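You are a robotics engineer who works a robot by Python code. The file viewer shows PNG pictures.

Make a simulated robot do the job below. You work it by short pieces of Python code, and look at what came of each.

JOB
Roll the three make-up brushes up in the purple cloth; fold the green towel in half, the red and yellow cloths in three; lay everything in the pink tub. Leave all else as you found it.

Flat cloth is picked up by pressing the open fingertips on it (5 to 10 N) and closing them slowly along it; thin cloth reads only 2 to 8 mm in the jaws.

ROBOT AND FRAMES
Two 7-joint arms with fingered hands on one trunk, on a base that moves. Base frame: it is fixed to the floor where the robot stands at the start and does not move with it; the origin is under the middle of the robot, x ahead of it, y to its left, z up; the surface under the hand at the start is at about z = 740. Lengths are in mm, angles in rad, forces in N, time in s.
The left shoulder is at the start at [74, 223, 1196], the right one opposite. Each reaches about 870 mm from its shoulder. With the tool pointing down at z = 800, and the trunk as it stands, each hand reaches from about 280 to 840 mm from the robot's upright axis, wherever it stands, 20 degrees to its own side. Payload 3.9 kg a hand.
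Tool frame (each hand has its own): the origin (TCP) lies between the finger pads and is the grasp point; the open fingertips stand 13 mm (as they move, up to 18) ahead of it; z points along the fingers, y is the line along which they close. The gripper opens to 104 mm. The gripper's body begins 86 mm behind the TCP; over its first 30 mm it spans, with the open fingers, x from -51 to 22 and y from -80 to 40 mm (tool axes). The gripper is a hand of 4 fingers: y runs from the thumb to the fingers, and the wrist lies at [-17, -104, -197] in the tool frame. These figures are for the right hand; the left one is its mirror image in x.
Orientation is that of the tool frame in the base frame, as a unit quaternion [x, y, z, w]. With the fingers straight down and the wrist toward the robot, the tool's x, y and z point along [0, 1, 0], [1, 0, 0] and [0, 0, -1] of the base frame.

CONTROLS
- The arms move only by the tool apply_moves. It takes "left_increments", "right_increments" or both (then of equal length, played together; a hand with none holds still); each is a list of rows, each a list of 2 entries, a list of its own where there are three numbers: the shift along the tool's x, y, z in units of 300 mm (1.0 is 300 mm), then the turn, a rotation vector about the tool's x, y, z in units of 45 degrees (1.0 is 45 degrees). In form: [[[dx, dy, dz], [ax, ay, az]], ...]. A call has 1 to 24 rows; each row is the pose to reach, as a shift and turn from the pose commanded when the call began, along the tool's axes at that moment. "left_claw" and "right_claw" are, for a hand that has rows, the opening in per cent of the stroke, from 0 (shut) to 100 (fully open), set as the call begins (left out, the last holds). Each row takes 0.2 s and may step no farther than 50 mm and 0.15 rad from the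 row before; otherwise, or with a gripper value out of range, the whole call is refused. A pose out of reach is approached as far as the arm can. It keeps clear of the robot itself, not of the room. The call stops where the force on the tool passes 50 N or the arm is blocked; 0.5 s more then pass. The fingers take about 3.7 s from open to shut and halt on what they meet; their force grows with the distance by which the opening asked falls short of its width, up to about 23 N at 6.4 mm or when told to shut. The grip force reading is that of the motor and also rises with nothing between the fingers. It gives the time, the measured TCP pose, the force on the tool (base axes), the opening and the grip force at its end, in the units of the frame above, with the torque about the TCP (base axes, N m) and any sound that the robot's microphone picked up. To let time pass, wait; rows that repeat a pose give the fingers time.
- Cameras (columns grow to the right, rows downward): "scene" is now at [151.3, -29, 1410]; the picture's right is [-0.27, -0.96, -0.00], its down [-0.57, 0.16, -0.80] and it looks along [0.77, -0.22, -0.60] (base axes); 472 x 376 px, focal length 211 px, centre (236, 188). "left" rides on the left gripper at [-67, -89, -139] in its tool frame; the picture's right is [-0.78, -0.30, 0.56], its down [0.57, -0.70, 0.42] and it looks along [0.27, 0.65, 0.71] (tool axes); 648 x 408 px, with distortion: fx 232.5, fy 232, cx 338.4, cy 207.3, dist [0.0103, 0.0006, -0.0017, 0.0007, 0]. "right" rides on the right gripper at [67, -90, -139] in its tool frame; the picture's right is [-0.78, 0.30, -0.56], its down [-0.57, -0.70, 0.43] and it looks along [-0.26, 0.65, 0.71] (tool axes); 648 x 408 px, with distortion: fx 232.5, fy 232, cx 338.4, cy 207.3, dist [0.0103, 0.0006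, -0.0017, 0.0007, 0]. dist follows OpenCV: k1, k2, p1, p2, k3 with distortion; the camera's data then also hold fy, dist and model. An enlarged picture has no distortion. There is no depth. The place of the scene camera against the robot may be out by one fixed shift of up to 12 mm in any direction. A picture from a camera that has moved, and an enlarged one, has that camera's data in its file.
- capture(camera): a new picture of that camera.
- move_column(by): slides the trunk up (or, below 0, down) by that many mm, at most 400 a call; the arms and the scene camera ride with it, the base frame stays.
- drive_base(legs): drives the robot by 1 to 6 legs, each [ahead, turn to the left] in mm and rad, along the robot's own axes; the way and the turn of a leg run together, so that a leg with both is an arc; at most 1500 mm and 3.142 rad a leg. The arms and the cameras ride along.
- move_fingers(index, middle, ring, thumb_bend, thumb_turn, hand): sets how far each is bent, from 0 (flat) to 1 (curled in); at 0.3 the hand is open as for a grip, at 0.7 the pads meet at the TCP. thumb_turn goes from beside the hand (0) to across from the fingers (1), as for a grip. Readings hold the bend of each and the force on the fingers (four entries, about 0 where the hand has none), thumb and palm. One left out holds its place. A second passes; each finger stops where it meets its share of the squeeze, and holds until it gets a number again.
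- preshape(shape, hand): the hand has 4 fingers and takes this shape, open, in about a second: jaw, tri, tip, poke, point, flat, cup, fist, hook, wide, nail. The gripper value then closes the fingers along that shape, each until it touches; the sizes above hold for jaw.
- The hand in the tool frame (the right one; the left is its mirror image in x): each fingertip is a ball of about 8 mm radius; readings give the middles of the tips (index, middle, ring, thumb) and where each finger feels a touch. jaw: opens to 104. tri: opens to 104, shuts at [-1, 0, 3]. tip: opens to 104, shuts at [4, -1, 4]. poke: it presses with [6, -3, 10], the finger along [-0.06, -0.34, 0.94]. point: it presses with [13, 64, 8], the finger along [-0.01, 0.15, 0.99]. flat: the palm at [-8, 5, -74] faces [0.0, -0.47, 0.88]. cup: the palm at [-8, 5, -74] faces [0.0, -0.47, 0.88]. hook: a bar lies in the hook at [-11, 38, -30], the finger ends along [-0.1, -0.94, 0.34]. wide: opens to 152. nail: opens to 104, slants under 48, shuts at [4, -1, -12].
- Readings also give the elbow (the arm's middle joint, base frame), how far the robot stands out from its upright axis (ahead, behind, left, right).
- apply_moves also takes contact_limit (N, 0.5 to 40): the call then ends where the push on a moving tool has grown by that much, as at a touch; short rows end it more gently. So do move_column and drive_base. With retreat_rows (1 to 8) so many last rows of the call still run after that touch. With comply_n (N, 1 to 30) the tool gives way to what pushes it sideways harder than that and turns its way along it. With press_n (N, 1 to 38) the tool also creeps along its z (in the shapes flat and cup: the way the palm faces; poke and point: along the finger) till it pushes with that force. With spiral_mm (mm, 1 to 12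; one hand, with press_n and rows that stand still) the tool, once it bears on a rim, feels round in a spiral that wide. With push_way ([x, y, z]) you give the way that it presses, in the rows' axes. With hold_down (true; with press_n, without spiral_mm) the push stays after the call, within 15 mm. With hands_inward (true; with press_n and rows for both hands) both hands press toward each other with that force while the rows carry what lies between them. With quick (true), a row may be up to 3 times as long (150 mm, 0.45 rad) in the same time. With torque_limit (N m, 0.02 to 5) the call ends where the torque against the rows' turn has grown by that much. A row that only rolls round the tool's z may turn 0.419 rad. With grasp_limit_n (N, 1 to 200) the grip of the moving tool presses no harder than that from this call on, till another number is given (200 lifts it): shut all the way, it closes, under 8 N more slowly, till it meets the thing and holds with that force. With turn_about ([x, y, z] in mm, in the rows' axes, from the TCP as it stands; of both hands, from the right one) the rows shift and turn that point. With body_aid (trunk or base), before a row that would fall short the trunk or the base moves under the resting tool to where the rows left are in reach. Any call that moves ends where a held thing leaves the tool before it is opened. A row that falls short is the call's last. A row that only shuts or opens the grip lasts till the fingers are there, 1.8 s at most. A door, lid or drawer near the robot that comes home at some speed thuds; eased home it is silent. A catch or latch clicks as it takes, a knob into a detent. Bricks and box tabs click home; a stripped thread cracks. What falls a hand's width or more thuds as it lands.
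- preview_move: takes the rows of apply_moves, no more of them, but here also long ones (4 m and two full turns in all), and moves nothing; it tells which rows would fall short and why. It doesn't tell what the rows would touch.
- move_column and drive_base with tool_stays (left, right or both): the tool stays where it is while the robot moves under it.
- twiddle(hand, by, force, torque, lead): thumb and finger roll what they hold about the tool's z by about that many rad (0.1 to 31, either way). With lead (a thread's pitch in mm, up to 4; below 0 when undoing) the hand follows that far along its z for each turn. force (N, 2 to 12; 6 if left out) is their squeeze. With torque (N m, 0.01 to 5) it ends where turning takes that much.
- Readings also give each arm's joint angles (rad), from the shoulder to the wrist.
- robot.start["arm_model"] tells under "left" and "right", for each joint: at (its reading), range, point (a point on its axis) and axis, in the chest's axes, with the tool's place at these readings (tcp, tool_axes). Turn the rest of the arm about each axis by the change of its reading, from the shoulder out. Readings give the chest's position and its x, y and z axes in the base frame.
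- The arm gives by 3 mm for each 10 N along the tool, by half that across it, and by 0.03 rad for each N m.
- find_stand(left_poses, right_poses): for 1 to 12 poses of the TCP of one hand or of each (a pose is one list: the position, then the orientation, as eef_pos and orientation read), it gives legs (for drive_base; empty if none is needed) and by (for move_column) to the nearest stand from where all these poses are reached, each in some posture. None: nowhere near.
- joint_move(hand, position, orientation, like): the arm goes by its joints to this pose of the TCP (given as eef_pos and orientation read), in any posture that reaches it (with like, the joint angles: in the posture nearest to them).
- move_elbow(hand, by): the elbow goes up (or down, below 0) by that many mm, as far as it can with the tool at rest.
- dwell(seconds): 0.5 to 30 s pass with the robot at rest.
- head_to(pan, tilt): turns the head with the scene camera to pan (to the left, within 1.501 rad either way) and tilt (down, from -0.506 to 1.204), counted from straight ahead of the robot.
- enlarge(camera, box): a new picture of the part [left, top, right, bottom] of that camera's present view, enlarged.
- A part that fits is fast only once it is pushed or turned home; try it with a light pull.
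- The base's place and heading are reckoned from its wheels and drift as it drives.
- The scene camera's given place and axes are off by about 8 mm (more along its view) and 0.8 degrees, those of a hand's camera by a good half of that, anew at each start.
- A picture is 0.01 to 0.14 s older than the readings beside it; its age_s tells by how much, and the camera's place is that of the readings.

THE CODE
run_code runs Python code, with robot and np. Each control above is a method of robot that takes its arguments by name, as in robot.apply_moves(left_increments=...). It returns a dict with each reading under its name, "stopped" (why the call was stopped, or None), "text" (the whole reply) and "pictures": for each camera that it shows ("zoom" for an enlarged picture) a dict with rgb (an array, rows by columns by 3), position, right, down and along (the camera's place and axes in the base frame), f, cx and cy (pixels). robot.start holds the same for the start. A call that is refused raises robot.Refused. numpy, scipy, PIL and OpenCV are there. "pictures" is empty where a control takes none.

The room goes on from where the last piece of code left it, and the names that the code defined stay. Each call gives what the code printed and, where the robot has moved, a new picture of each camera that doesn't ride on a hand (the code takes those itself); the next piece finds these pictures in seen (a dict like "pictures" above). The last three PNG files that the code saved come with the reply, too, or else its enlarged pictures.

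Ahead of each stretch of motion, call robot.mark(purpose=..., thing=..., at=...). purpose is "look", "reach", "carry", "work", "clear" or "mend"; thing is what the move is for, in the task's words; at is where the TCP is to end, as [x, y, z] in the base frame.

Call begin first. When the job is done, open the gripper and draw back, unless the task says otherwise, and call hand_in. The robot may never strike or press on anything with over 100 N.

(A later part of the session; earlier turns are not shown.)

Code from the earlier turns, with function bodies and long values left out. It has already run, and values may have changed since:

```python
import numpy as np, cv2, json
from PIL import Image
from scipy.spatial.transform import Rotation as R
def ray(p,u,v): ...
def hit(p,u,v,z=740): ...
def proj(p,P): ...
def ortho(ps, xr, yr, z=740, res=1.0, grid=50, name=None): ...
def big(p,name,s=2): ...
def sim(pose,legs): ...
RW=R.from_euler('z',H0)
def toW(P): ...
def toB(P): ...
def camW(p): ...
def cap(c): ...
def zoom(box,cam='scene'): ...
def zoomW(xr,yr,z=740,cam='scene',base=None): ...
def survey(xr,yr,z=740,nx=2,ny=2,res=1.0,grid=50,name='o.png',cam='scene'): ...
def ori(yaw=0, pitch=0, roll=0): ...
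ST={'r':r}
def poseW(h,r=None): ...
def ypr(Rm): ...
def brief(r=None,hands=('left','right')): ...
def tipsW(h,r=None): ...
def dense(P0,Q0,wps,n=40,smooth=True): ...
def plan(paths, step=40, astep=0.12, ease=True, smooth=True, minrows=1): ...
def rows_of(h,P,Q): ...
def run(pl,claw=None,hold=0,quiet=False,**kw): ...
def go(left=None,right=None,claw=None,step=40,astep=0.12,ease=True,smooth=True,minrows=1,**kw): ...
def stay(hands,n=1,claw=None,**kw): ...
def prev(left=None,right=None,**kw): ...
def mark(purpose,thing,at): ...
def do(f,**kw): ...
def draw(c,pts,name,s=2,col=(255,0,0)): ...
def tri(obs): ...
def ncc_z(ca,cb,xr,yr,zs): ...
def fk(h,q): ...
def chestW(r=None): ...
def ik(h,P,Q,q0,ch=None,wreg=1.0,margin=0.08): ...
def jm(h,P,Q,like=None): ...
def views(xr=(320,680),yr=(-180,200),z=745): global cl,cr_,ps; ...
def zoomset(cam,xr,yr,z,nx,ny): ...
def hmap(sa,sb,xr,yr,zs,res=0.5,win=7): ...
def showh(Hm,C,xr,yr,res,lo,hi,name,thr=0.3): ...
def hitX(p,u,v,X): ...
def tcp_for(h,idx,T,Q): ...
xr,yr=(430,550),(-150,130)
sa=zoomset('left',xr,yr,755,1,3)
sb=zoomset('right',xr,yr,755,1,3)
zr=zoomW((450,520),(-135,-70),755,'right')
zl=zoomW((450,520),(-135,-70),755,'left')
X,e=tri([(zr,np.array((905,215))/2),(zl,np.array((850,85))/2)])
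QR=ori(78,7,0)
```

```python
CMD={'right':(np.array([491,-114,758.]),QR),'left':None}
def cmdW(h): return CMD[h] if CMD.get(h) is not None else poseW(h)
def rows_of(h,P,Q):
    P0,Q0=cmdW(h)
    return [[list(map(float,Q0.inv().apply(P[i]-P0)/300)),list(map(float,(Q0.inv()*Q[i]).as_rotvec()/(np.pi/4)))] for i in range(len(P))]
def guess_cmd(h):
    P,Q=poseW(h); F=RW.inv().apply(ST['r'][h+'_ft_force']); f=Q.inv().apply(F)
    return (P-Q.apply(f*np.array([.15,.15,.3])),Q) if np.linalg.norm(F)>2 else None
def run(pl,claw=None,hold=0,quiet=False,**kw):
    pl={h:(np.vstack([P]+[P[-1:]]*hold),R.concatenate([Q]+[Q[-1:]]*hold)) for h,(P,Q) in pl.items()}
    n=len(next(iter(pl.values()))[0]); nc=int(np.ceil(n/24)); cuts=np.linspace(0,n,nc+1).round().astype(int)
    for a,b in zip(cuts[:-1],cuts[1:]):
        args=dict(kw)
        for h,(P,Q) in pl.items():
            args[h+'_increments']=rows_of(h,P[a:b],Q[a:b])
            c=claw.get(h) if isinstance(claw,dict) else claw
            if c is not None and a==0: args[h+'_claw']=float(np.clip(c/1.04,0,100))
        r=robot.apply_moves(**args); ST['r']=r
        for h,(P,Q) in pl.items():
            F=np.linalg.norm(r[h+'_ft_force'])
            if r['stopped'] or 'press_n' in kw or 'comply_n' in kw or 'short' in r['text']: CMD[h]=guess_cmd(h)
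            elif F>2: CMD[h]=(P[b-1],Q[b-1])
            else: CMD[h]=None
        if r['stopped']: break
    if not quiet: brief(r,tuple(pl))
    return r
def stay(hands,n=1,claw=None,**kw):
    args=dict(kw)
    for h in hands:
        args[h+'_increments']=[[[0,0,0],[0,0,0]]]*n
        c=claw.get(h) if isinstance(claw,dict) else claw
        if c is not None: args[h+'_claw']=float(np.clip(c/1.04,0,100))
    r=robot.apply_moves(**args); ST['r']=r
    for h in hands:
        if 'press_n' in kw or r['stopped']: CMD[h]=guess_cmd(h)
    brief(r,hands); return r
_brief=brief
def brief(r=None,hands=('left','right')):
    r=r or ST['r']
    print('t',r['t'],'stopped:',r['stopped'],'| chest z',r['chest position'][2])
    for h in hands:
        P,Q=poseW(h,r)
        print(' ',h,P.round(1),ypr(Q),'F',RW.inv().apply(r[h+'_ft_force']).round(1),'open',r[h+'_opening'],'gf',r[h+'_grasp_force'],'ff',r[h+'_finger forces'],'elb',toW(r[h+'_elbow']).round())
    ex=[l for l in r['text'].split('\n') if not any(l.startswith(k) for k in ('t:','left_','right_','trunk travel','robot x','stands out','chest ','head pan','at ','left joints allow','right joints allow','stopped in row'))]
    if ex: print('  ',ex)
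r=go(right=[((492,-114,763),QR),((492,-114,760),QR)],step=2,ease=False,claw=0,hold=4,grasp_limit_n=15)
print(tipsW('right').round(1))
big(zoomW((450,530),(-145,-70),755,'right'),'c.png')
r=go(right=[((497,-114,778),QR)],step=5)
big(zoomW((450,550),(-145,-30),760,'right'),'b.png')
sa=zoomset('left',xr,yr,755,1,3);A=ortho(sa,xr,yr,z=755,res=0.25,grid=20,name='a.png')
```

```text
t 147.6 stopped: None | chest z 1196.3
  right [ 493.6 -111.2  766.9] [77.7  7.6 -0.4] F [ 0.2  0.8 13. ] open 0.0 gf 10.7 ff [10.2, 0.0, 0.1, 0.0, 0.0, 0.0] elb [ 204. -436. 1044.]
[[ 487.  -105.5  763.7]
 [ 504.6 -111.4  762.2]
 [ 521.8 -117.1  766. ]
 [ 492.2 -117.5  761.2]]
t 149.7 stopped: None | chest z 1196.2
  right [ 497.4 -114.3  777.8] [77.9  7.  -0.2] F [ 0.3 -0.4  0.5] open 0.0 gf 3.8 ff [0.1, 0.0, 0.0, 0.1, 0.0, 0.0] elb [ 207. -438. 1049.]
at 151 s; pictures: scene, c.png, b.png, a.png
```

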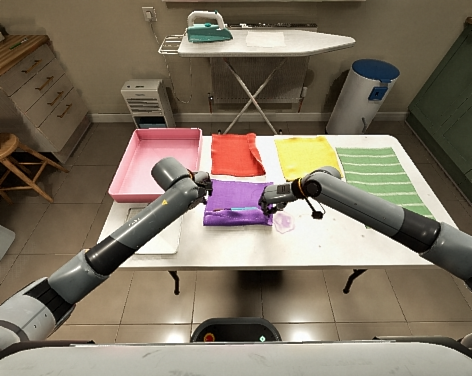

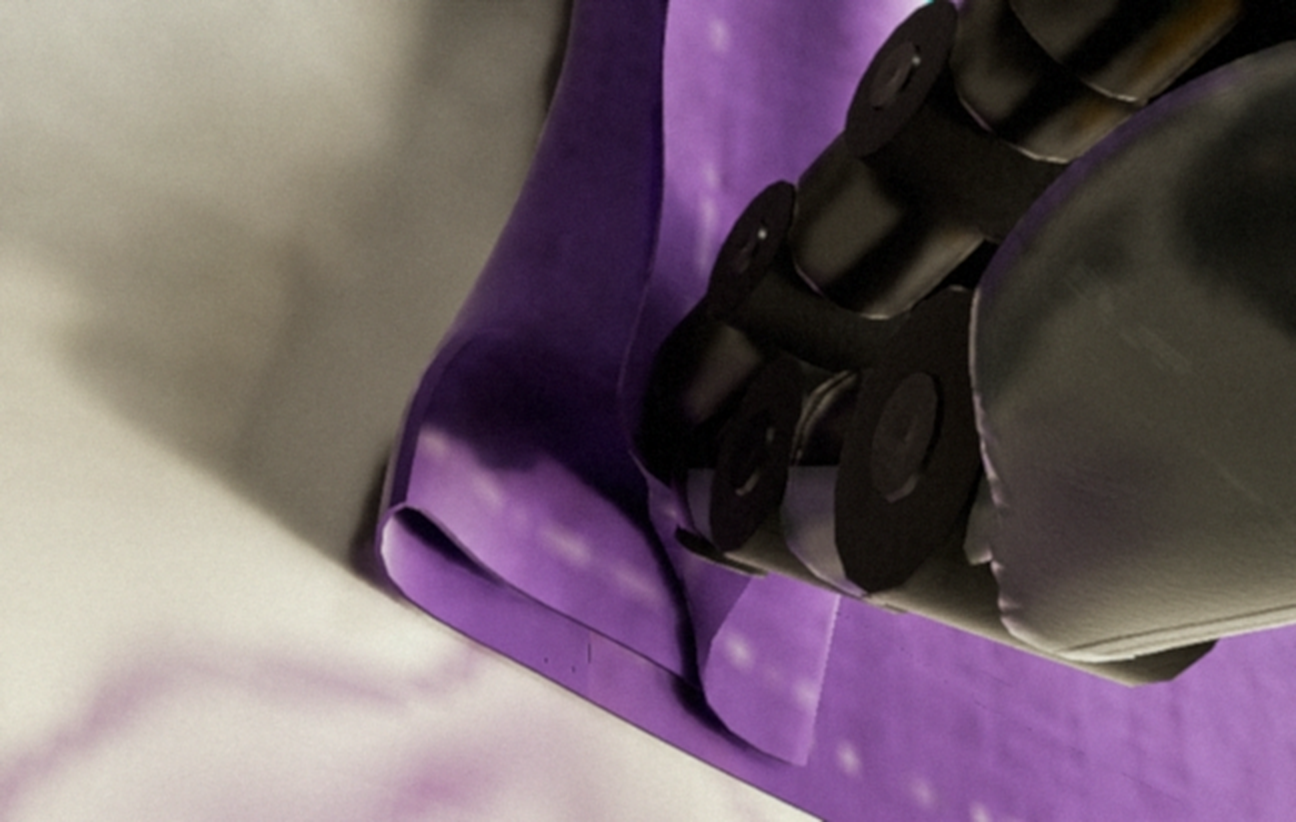

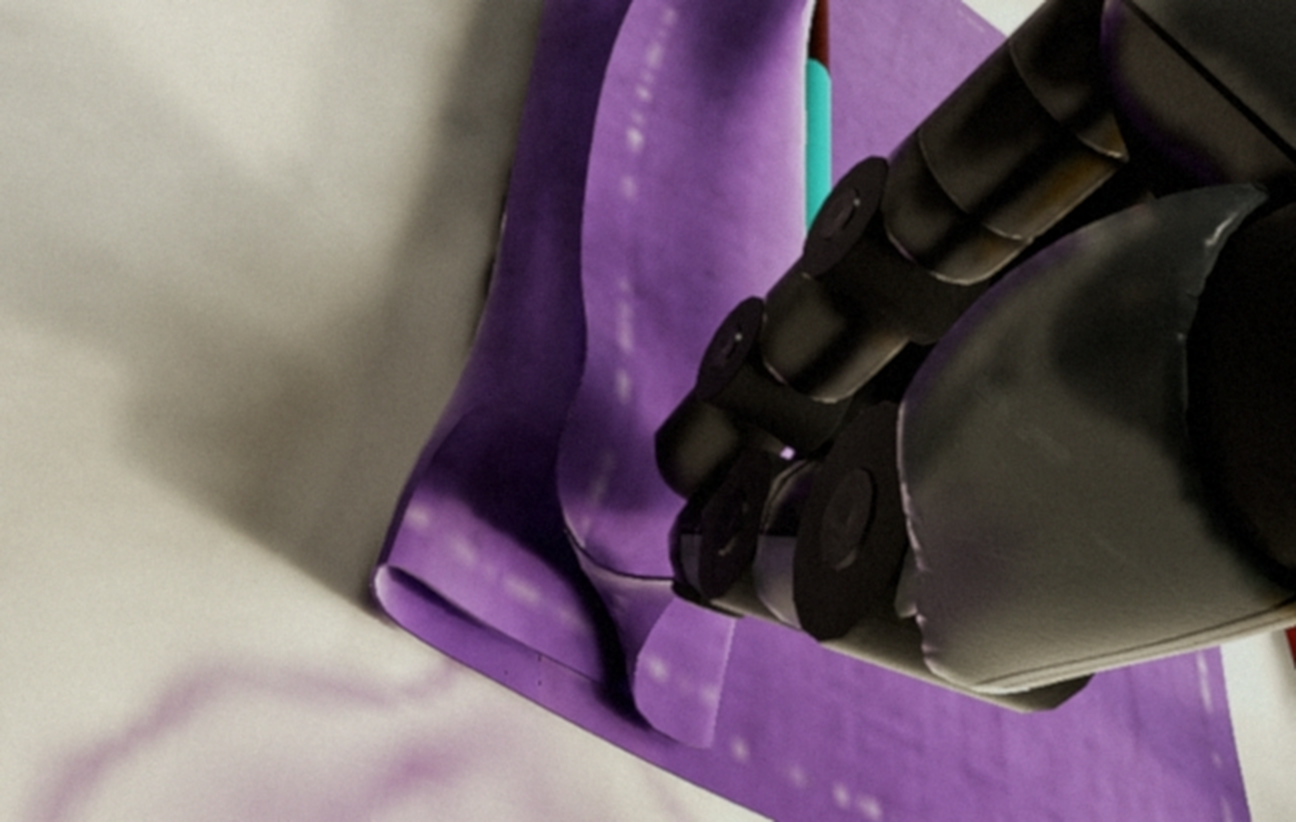

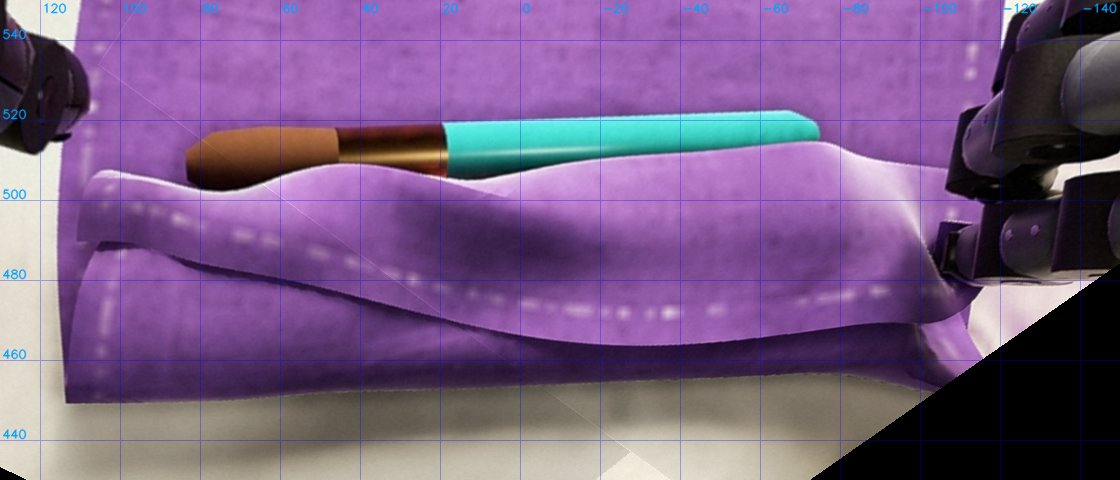

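```python
QR=ori(80,2,0)
r=go(right=[((497,-122,773),QR)],step=4,claw=17,hold=2)
print(tipsW('right').round(1))
zr=zoomW((460,530),(-150,-85),755,'right');big(zr,'b.png');zl=zoomW((460,530),(-150,-85),755,'left');big(zl,'c.png')
zs_=zoomW((440,540),(-160,-60),755,'scene');big(zs_,'a.png')
```

```text
t 152.1 stopped: None | chest z 1196.2
  right [ 497.  -122.6  772. ] [79.9  1.9  0. ] F [0.4 0.1 0.3] open 18.8 gf 0.1 ff [0.1, 0.0, 0.0, 0.1, 0.1, 0.0] elb [ 216. -435. 1052.]
[[ 492.9 -105.   768.6]
 [ 509.8 -108.3  769.1]
 [ 530.5 -111.   772.6]
 [ 493.5 -140.3  768.2]]
at 152 s; pictures: scene, b.png, c.png, a.png
```

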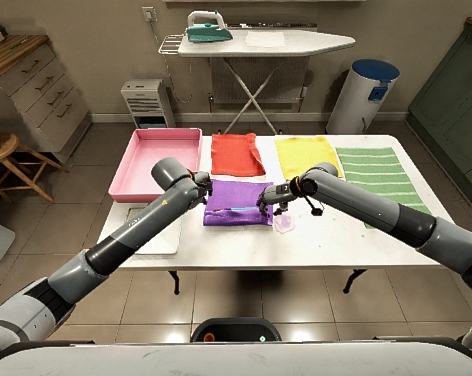

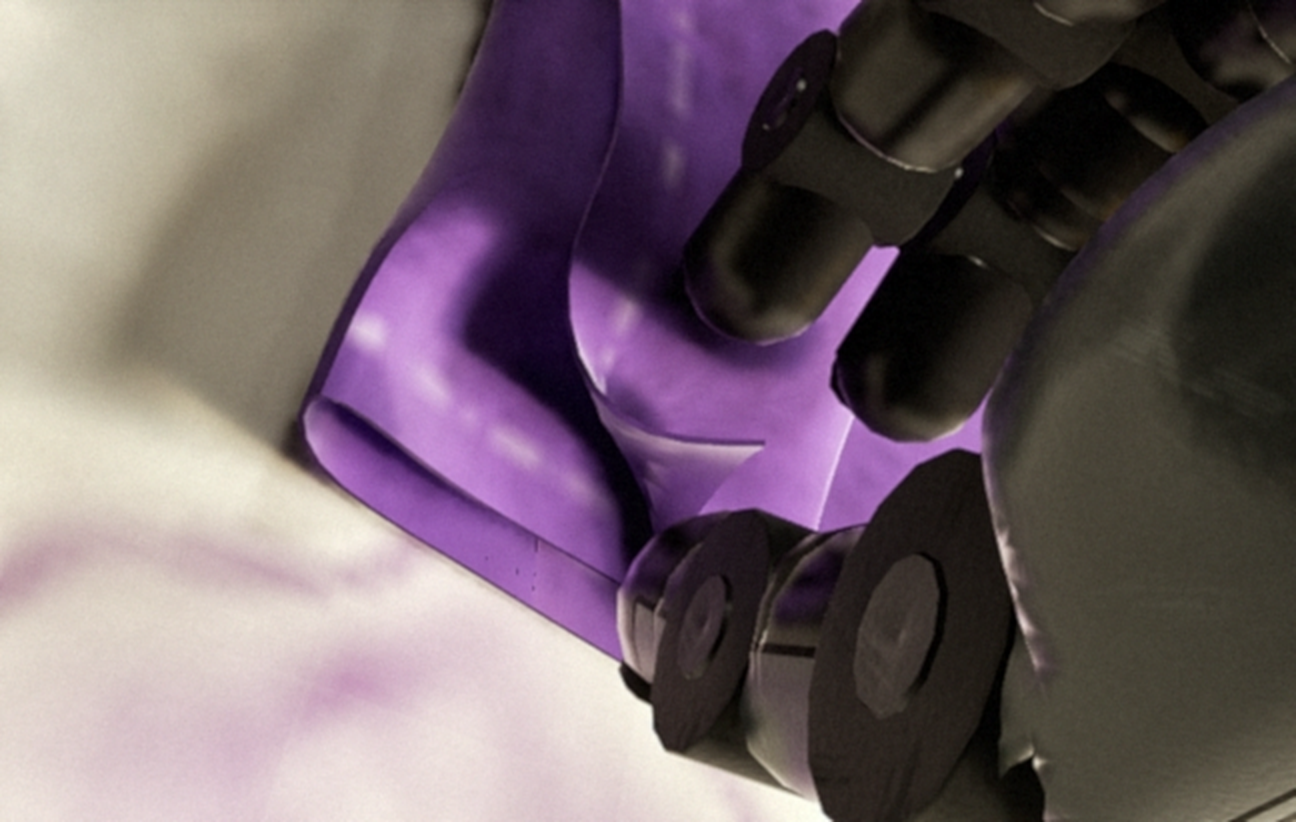

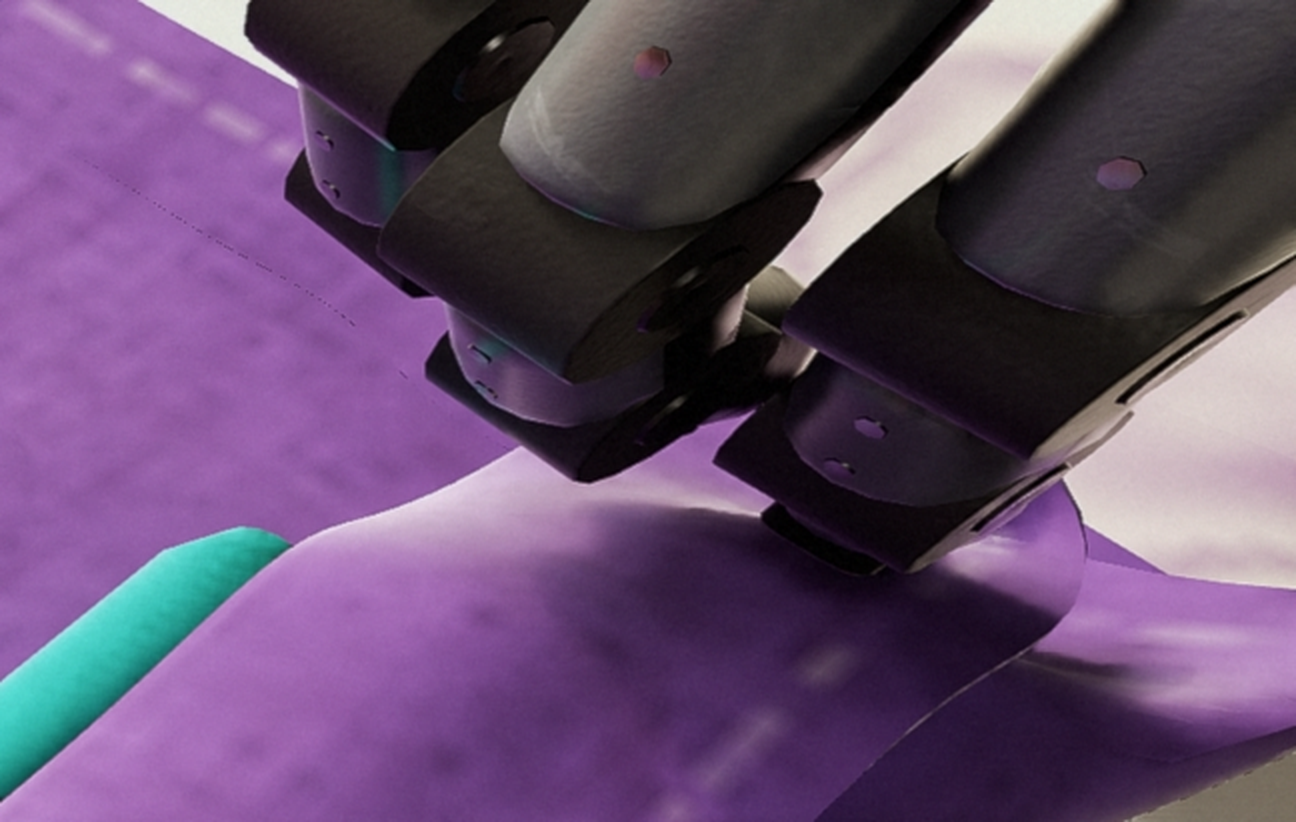

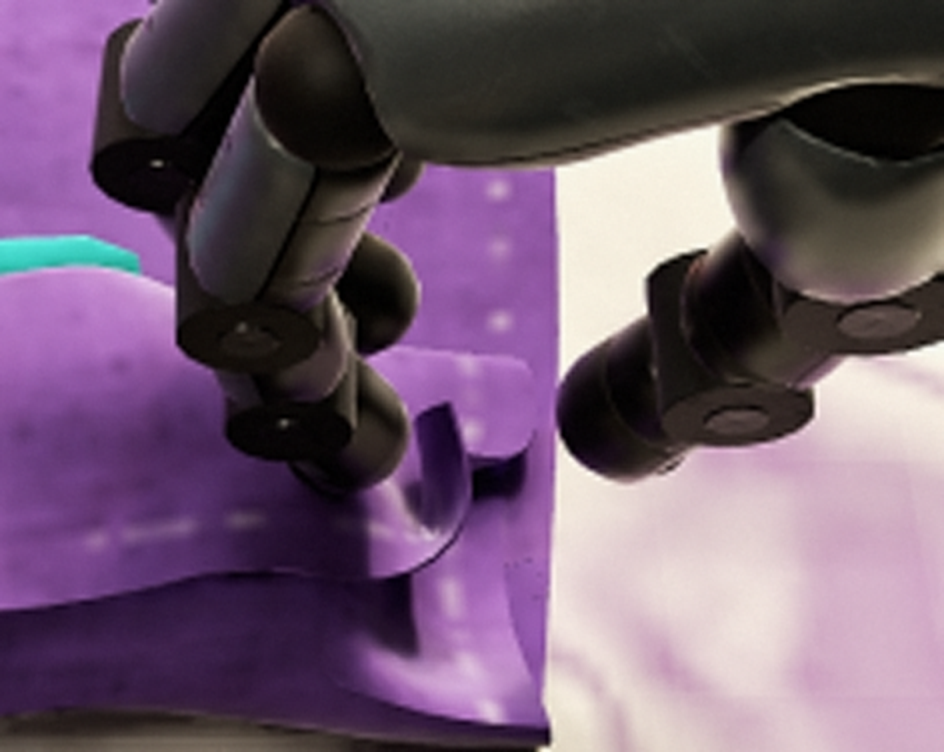

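```python
T=tipsW('right')
print('proj scene idx,thumb',(proj(zs_,T[[0,3]])*2).round(),'right',(proj(zr,T[[0,3]])*2).round())
Xi,e=tri([(zr,np.array((750,275))/2),(zs_,np.array((355,437))/2)]); print('index',Xi.round(1),T[0].round(1),e)
for nm,a,b in [('corner',(765,443),(449,403)),('hemcurl',(610,420),(466,515)),('hem',(571,290),(380,579))]:
    X,e=tri([(zr,np.array(a)/2),(zs_,np.array(b)/2)]); print(nm,(X-Xi+T[0]).round(1),e)
```

```text
proj scene idx,thumb [[422. 284.]
 [716. 282.]] right [[782. 236.]
 [729. 567.]]
index [492.6 -99.2 747.4] [ 492.9 -105.   768.6] [array([-34.4,  -6.2]), array([ -0.4, -32.4])]
corner [ 502.8 -118.7  760.2] [array([-35.8,  -7.4]), array([  0.7, -33.4])]
hemcurl [ 489.1 -119.8  752.4] [array([-28.1,  -3.2]), array([ -2.6, -25.8])]
hem [ 479.6 -107.9  754. ] [array([-29.2,  -2.8]), array([ -3.6, -27.2])]
at 152 s; pictures: none, as the robot has not moved
```

```python
ds=np.mean([proj(zs_,T[0])*2-np.array((355,437)),proj(zs_,T[3])*2-np.array((620,420))],0); dr=proj(zr,T[0])*2-np.array((750,275)); print(ds,dr)
for nm,a,b in [('corner',(765,443),(449,403)),('hemcurl',(610,420),(466,515)),('hem',(571,290),(380,579))]:
    X,e=tri([(zr,(np.array(a)+dr)/2),(zs_,(np.array(b)+ds)/2)]); print(nm,X.round(1),e)
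```

```text
[  81.44101436 -145.8221609 ] [ 31.98117382 -39.40714031]
corner [ 500.1 -119.4  763.7] [array([-2.4, -0.5]), array([ 0.1, -2.2])]
hemcurl [ 486.3 -120.9  758.5] [array([2.9, 0.2]), array([0.4, 2.3])]
hem [ 478.  -109.6  759. ] [array([-0.3, -0.1]), array([ 0.1, -0.4])]
at 152 s; pictures: none, as the robot has not moved
```

```python
r=go(right=[((497,-128,771),QR),((497,-129,759),QR)],step=4,ease=False,contact_limit=2.0)
print(tipsW('right').round(1))
P,_=poseW('right')
r=go(right=[((497,-123,P[2]),QR)],step=2,ease=False,claw=0,hold=3,grasp_limit_n=15)
print(tipsW('right').round(1))
big(zoomW((440,540),(-160,-60),755,'scene'),'c.png')
r=go(right=[((503,-122,778),QR)],step=5)
big(zoomW((450,550),(-145,-30),760,'right'),'b.png')
big(zoomW((440,540),(-160,-60),755,'scene'),'a.png')
```

```text
t 153.4 stopped: None | chest z 1196.2
  right [ 496.9 -128.3  759.5] [79.9  1.9  0. ] F [-0.3 -0.2  0.8] open 18.8 gf 0.0 ff [0.0, 0.0, 0.1, 0.1, 0.1, 0.0] elb [ 215. -434. 1049.]
[[ 492.8 -110.7  756.1]
 [ 509.7 -114.   756.6]
 [ 530.3 -116.7  760.1]
 [ 493.4 -146.1  755.7]]
t 155.1 stopped: None | chest z 1196.2
  right [ 497.3 -123.5  759.4] [79.9  1.9  0. ] F [ 0.  -0.2  0.3] open 0.0 gf 11.0 ff [0.0, 0.1, 0.0, 0.0, 0.1, 0.1] elb [ 216. -432. 1047.]
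[[ 491.6 -117.5  753.8]
 [ 508.4 -124.6  754.5]
 [ 525.8 -127.4  758.8]
 [ 496.8 -129.8  753.8]]
t 156.8 stopped: None | chest z 1196.2
  right [ 503.1 -121.4  778.7] [79.9  2.4 -0.1] F [-0.1 -0.1  0.6] open 0.0 gf 14.9 ff [0.0, 0.1, 0.0, 0.0, 0.0, 0.1] elb [ 220. -433. 1053.]
at 157 s; pictures: scene, c.png, b.png, a.png
```

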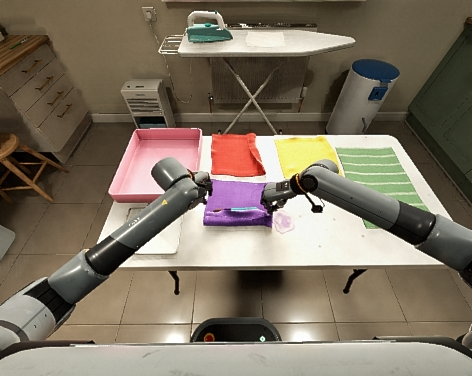

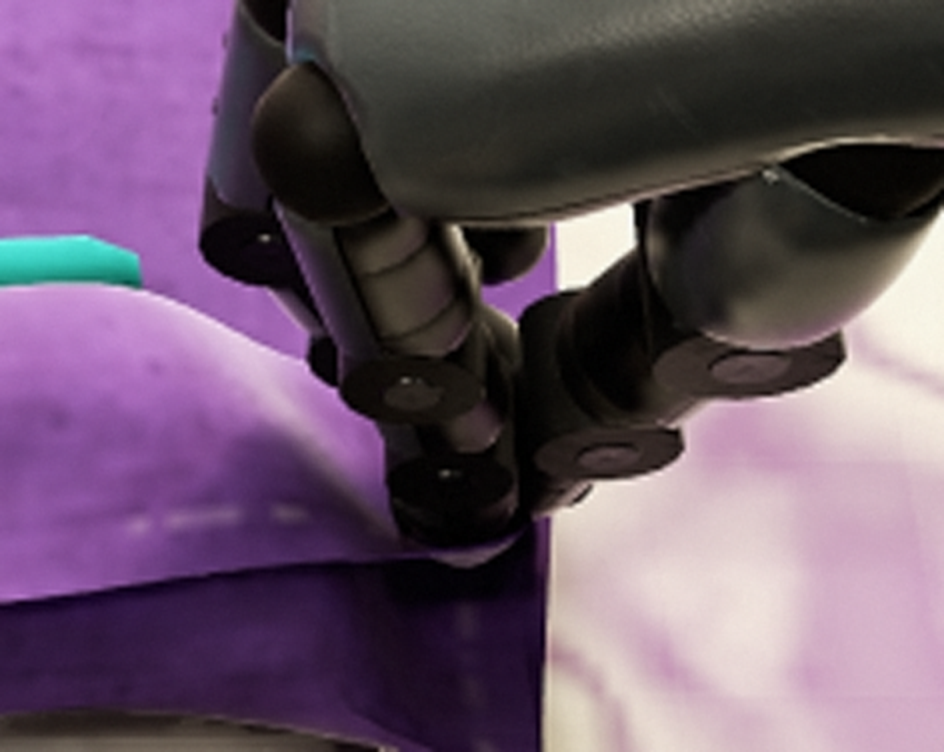

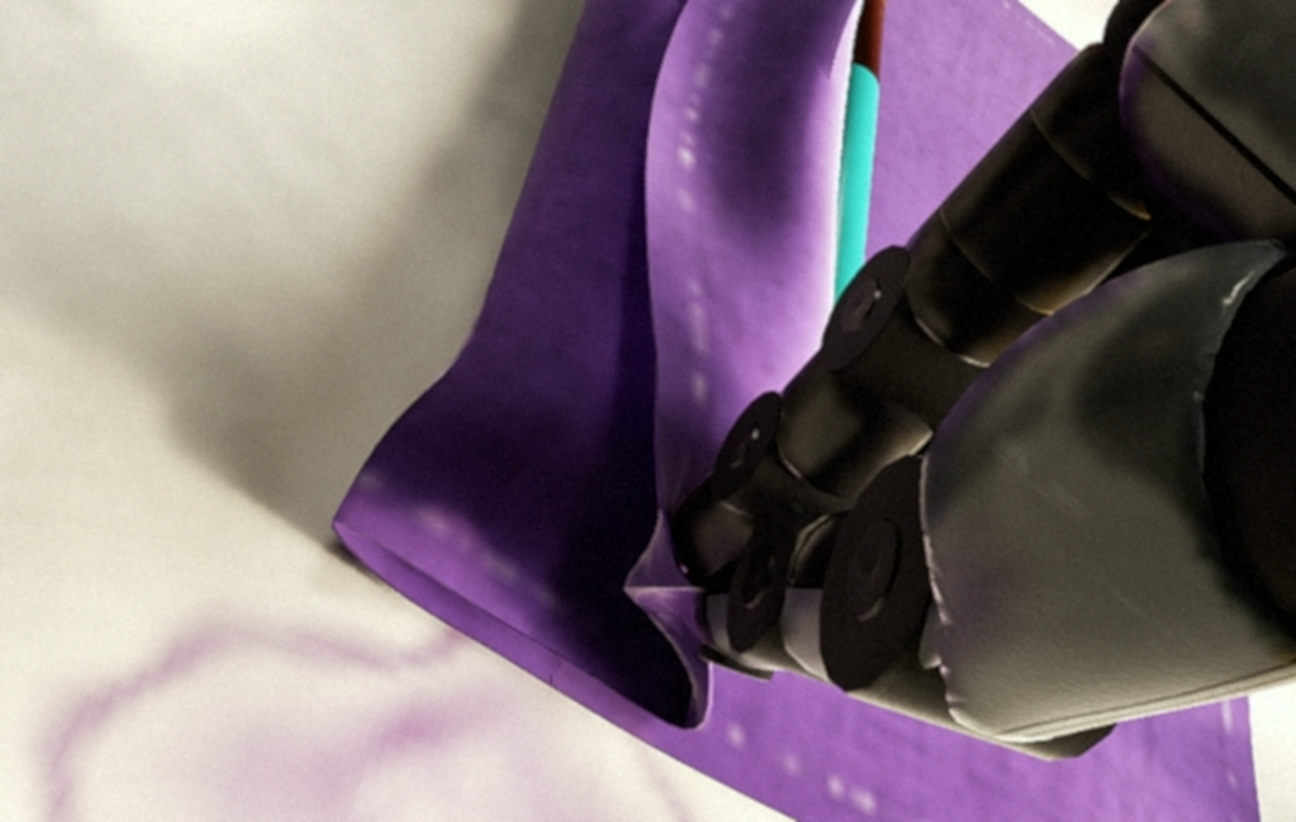

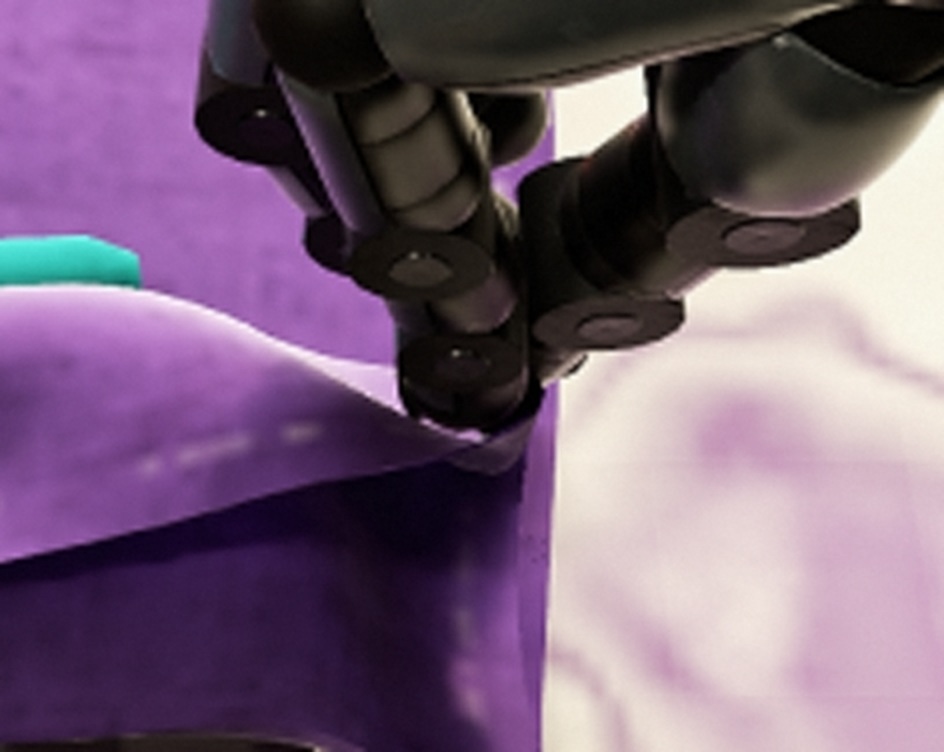

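```python
mark('work','hem of the purple cloth over the brushes',(556,-119,775))
r=go(right=[((512,-120,794),ori(78,2,6)),((535,-119,795),ori(74,2,14)),((556,-117,778),ori(70,2,18))],step=7)
xr,yr=(430,590),(-150,130)
sa=zoomset('left',xr,yr,755,1,3);A=ortho(sa,xr,yr,z=755,res=0.25,grid=20,name='a.png')
big(cap('right'),'b.png')
big(zoomW((430,580),(-140,130),755,'scene'),'c.png')
```

```text
t 159.5 stopped: None | chest z 1195.7
  right [ 555.8 -117.2  777. ] [70.2  1.8 17.8] F [-0.4  0.1  0.4] open 0.0 gf 15.1 ff [0.1, 0.0, 0.1, 0.0, 0.0, 0.0] elb [ 276. -382. 1048.]
at 159 s; pictures: scene, a.png, b.png, c.png
```

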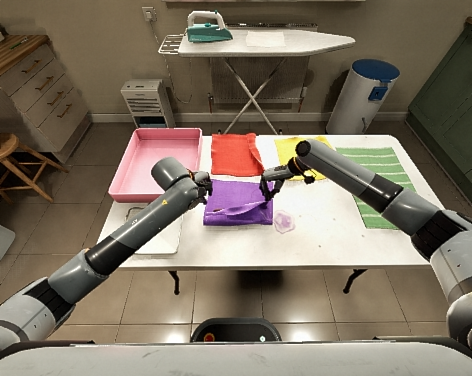

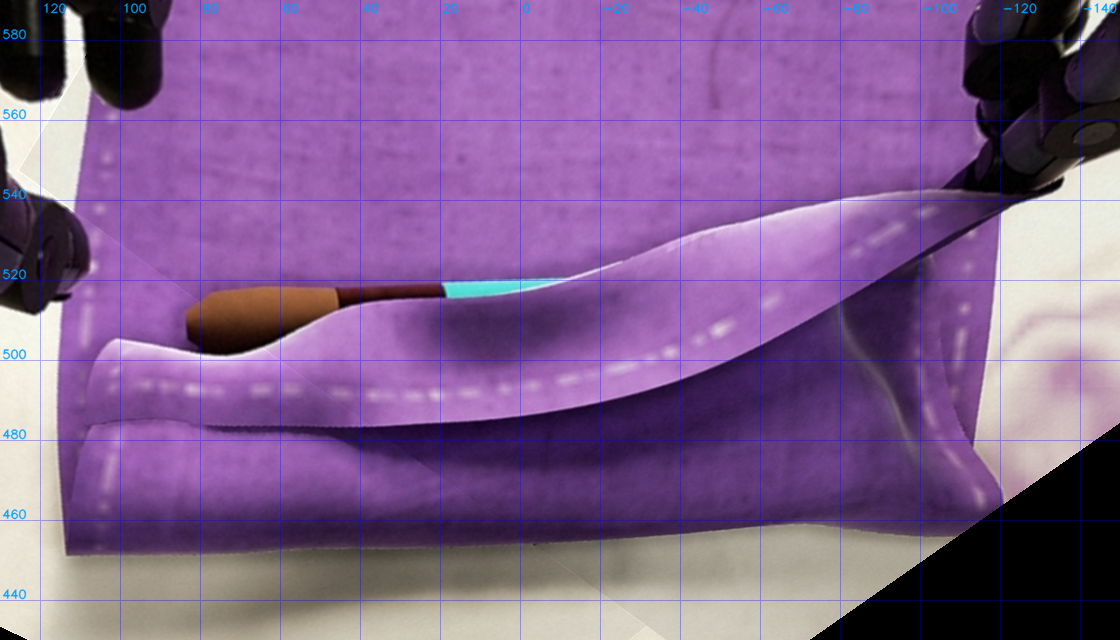

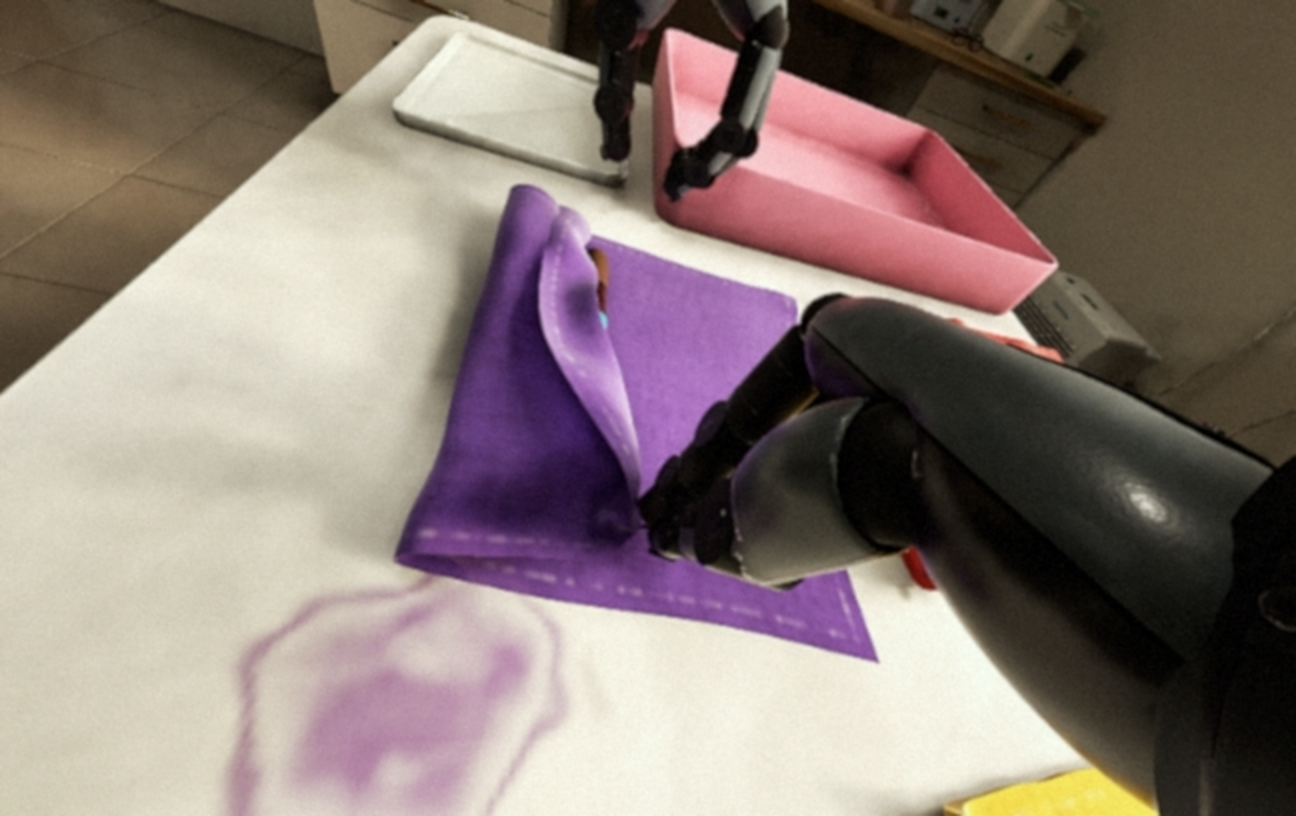

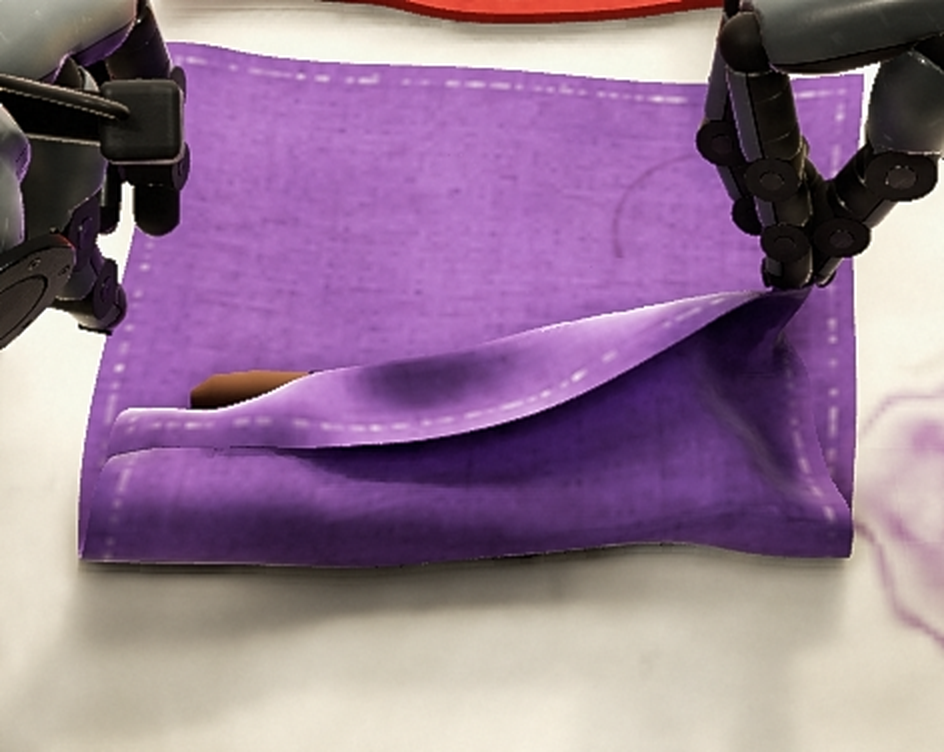

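```python
zs_=zoomW((430,580),(-140,130),755,'scene'); zr=cap('right')
for nm,uv,X in [('loop',(400,562),453),('hem Y60',(240,449),483),('hem Y20',(350,446),484),('hem Y-10',(450,432),489),('hem Y-40',(540,408),496),('fold',(350,368),514),('teal head',(250,373),517)]:
    print(nm,hitX(zs_,uv[0]/2,uv[1]/2,X-12))
for nm,uv,X in [('hem',(548,240),483),('hem',(540,300),484),('hem',(552,350),488),('hem',(580,405),497),('loop',(465,350),453)]:
    print(nm,hitX(zr,uv[0]/2,uv[1]/2,X+3))
print(zr['position'])
```

```text
loop [441.   15.1 749.9]
hem Y60 [471.   62.7 763.3]
hem Y20 [472.   30.1 763.5]
hem Y-10 [4.77e+02 4.00e-01 7.63e+02]
hem Y-40 [484.  -26.4 765.2]
fold [502.   31.1 757.7]
teal head [505.   62.4 749.3]
hem [486.   83.  744.8]
hem [487.   50.6 721.2]
hem [491.  548.3 181.1]
hem [ 500.  -228.5  963.5]
loop [456.  -14.2 730.9]
[ 502.87106487 -199.31217253  927.7       ]
at 159 s; pictures: 321_zoom.png
```

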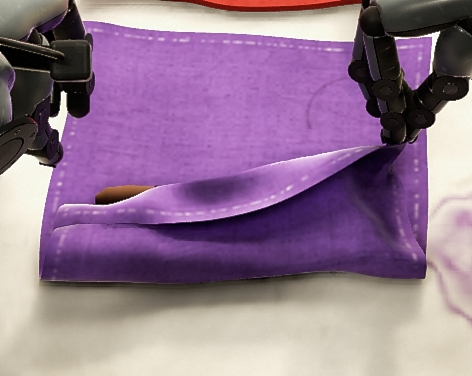

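```python
QL=ori(-5,20,0)
mark('work','hem of the purple cloth over the brushes',(480,5,785))
r=go(left=[((505,60,812),ori(-6,5,-4)),((476,8,792),QL)],right=[((545,-121,798),ori(72,2,14)),((530,-124,810),ori(74,2,8))],step=12,claw={'left':34})
print(tipsW('left').round(1))
cl=cap('left');big(cl,'a.png')
zs_=zoomW((430,580),(-140,130),755,'scene');big(zs_,'b.png')
zr=zoomW((440,540),(-60,110),765,'right');big(zr,'c.png')
```

```text
t 162.2 stopped: None | chest z 1196.7
  left [475.7   8.  791.5] [-5.1 20.  -0.2] F [-0.1  0.5  0.1] open 33.0 gf 0.0 ff [0.0, 0.0, 0.0, 0.0, 0.0, 0.0] elb [112. 320. 925.]
  right [ 529.7 -123.7  811. ] [74.1  2.3  8.2] F [ 0.1 -0.5  0.1] open 0.0 gf 15.5 ff [0.1, 0.1, 0.1, 0.1, 0.0, 0.0] elb [ 244. -423. 1064.]
[[499.6  -3.8 795.9]
 [501.5  17.5 796.3]
 [501.4  38.3 800.5]
 [452.8  10.3 779. ]]
at 162 s; pictures: scene, a.png, b.png, c.png
```

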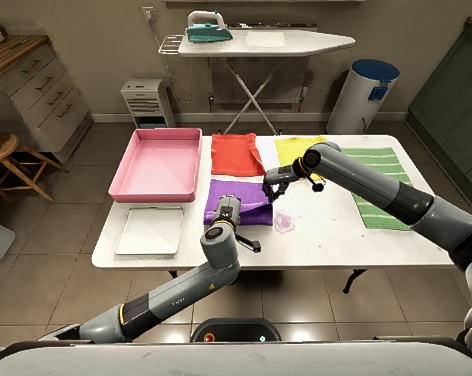

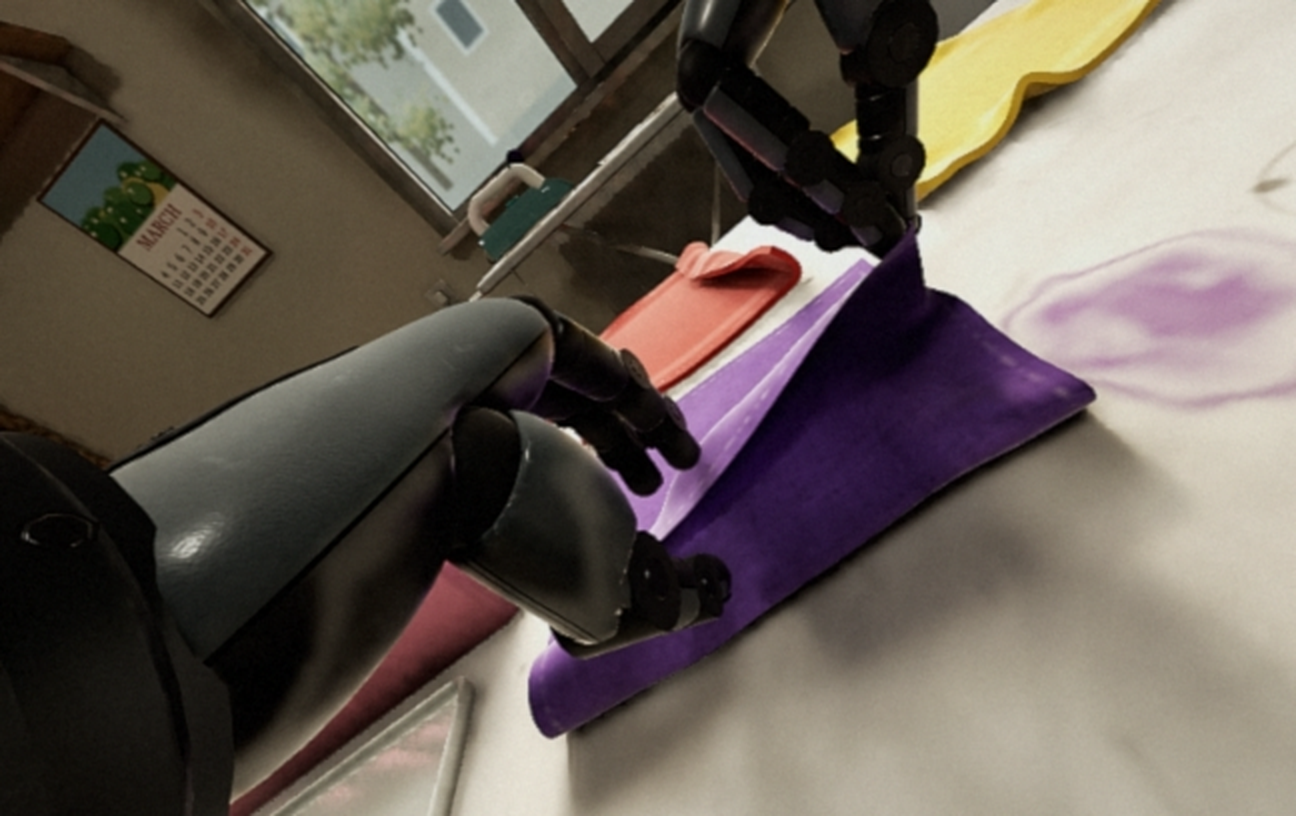

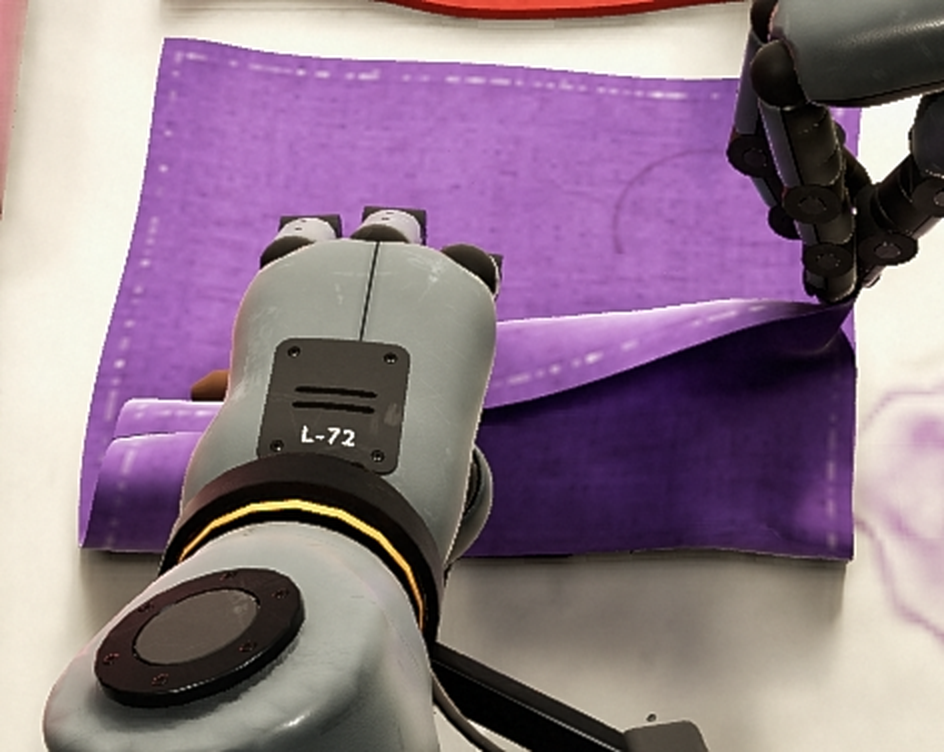

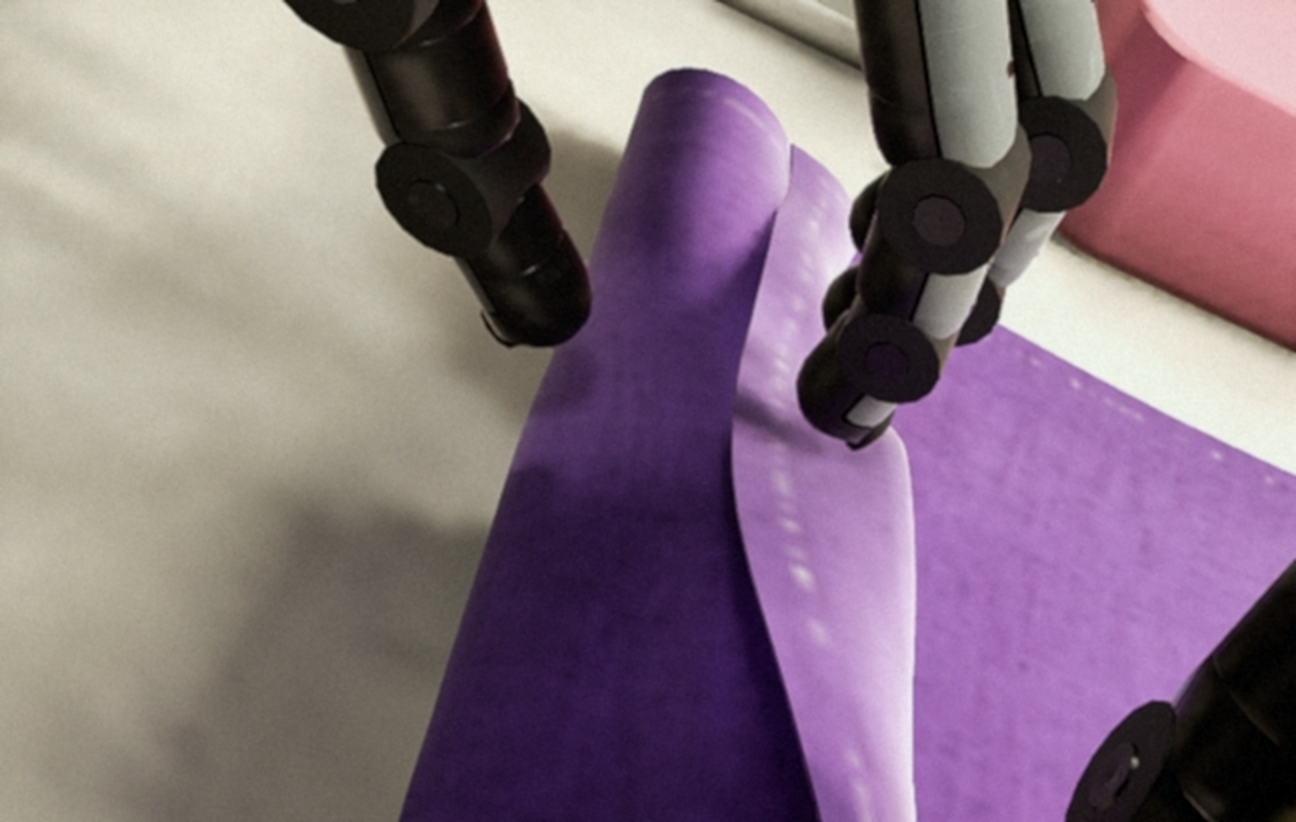

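```python
def curve3d(pa,ca,pb,cb,sa=2,sb=2):
    cb=np.array(cb,float)/sb; t=np.linspace(0,len(cb)-1,300); cbd=np.stack([np.interp(t,np.arange(len(cb)),cb[:,i]) for i in range(2)],-1)
    out=[]
    for a in ca:
        res=[tri([(pa,np.array(a)/sa),(pb,b)]) for b in cbd]; e=[np.abs(r_[1][1]).sum() for r_ in res]; i=int(np.argmin(e)); out.append((res[i][0].round(1),round(e[i],1),i))
    return out
for o in curve3d(zr,[(745,340),(733,430),(737,520),(760,615),(790,715),(818,815)],cl,[(640,565),(665,540),(700,500),(745,445),(790,378),(830,320),(870,275)]): print(o)
print('thumb px',proj(zr,tipsW('left')[3])*2,'index',proj(zr,tipsW('left')[0])*2)
```

```text
(array([490.8,  25.7, 770. ]), np.float64(0.0), 56)
(array([490.3,  -8.2, 779.1]), np.float64(0.1), 120)
(array([492.1, -35.5, 787. ]), np.float64(0.0), 166)
(array([496.7, -57.2, 792.7]), np.float64(0.1), 203)
(array([502.1, -75.7, 796.4]), np.float64(0.1), 239)
(array([507.3, -90.7, 797.3]), np.float64(0.0), 270)
thumb px [529.821134   270.53806075] index [825.7187113  361.40704465]
at 162 s; pictures: none, as the robot has not moved
```

```python
w=[(tcp_for('left',3,T,Q),Q) for T,Q in [((470,-24,775),ori(-5,22)),((495,-22,774),ori(-5,22)),((499,10,773.5),ori(-5,18)),((497,48,773.5),ori(-5,14))]]
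r=go(left=w,step=7)
print(tipsW('left').round(1))
cl=cap('left');big(cl,'a.png')
zr=zoomW((440,560),(-60,110),765,'right');big(zr,'c.png')
```

```text
t 166.7 stopped: None | chest z 1196.6
  left [521.7  46.1 783.9] [-5.1 13.9 -0.1] F [-0.2  0.4  0.1] open 33.0 gf 0.1 ff [0.0, 0.0, 0.0, 0.1, 0.0, 0.1] elb [139. 328. 932.]
[[545.9  34.2 785.6]
 [547.9  55.5 786.1]
 [548.2  76.2 790.5]
 [497.6  48.5 773.9]]
at 167 s; pictures: scene, a.png, c.png
```

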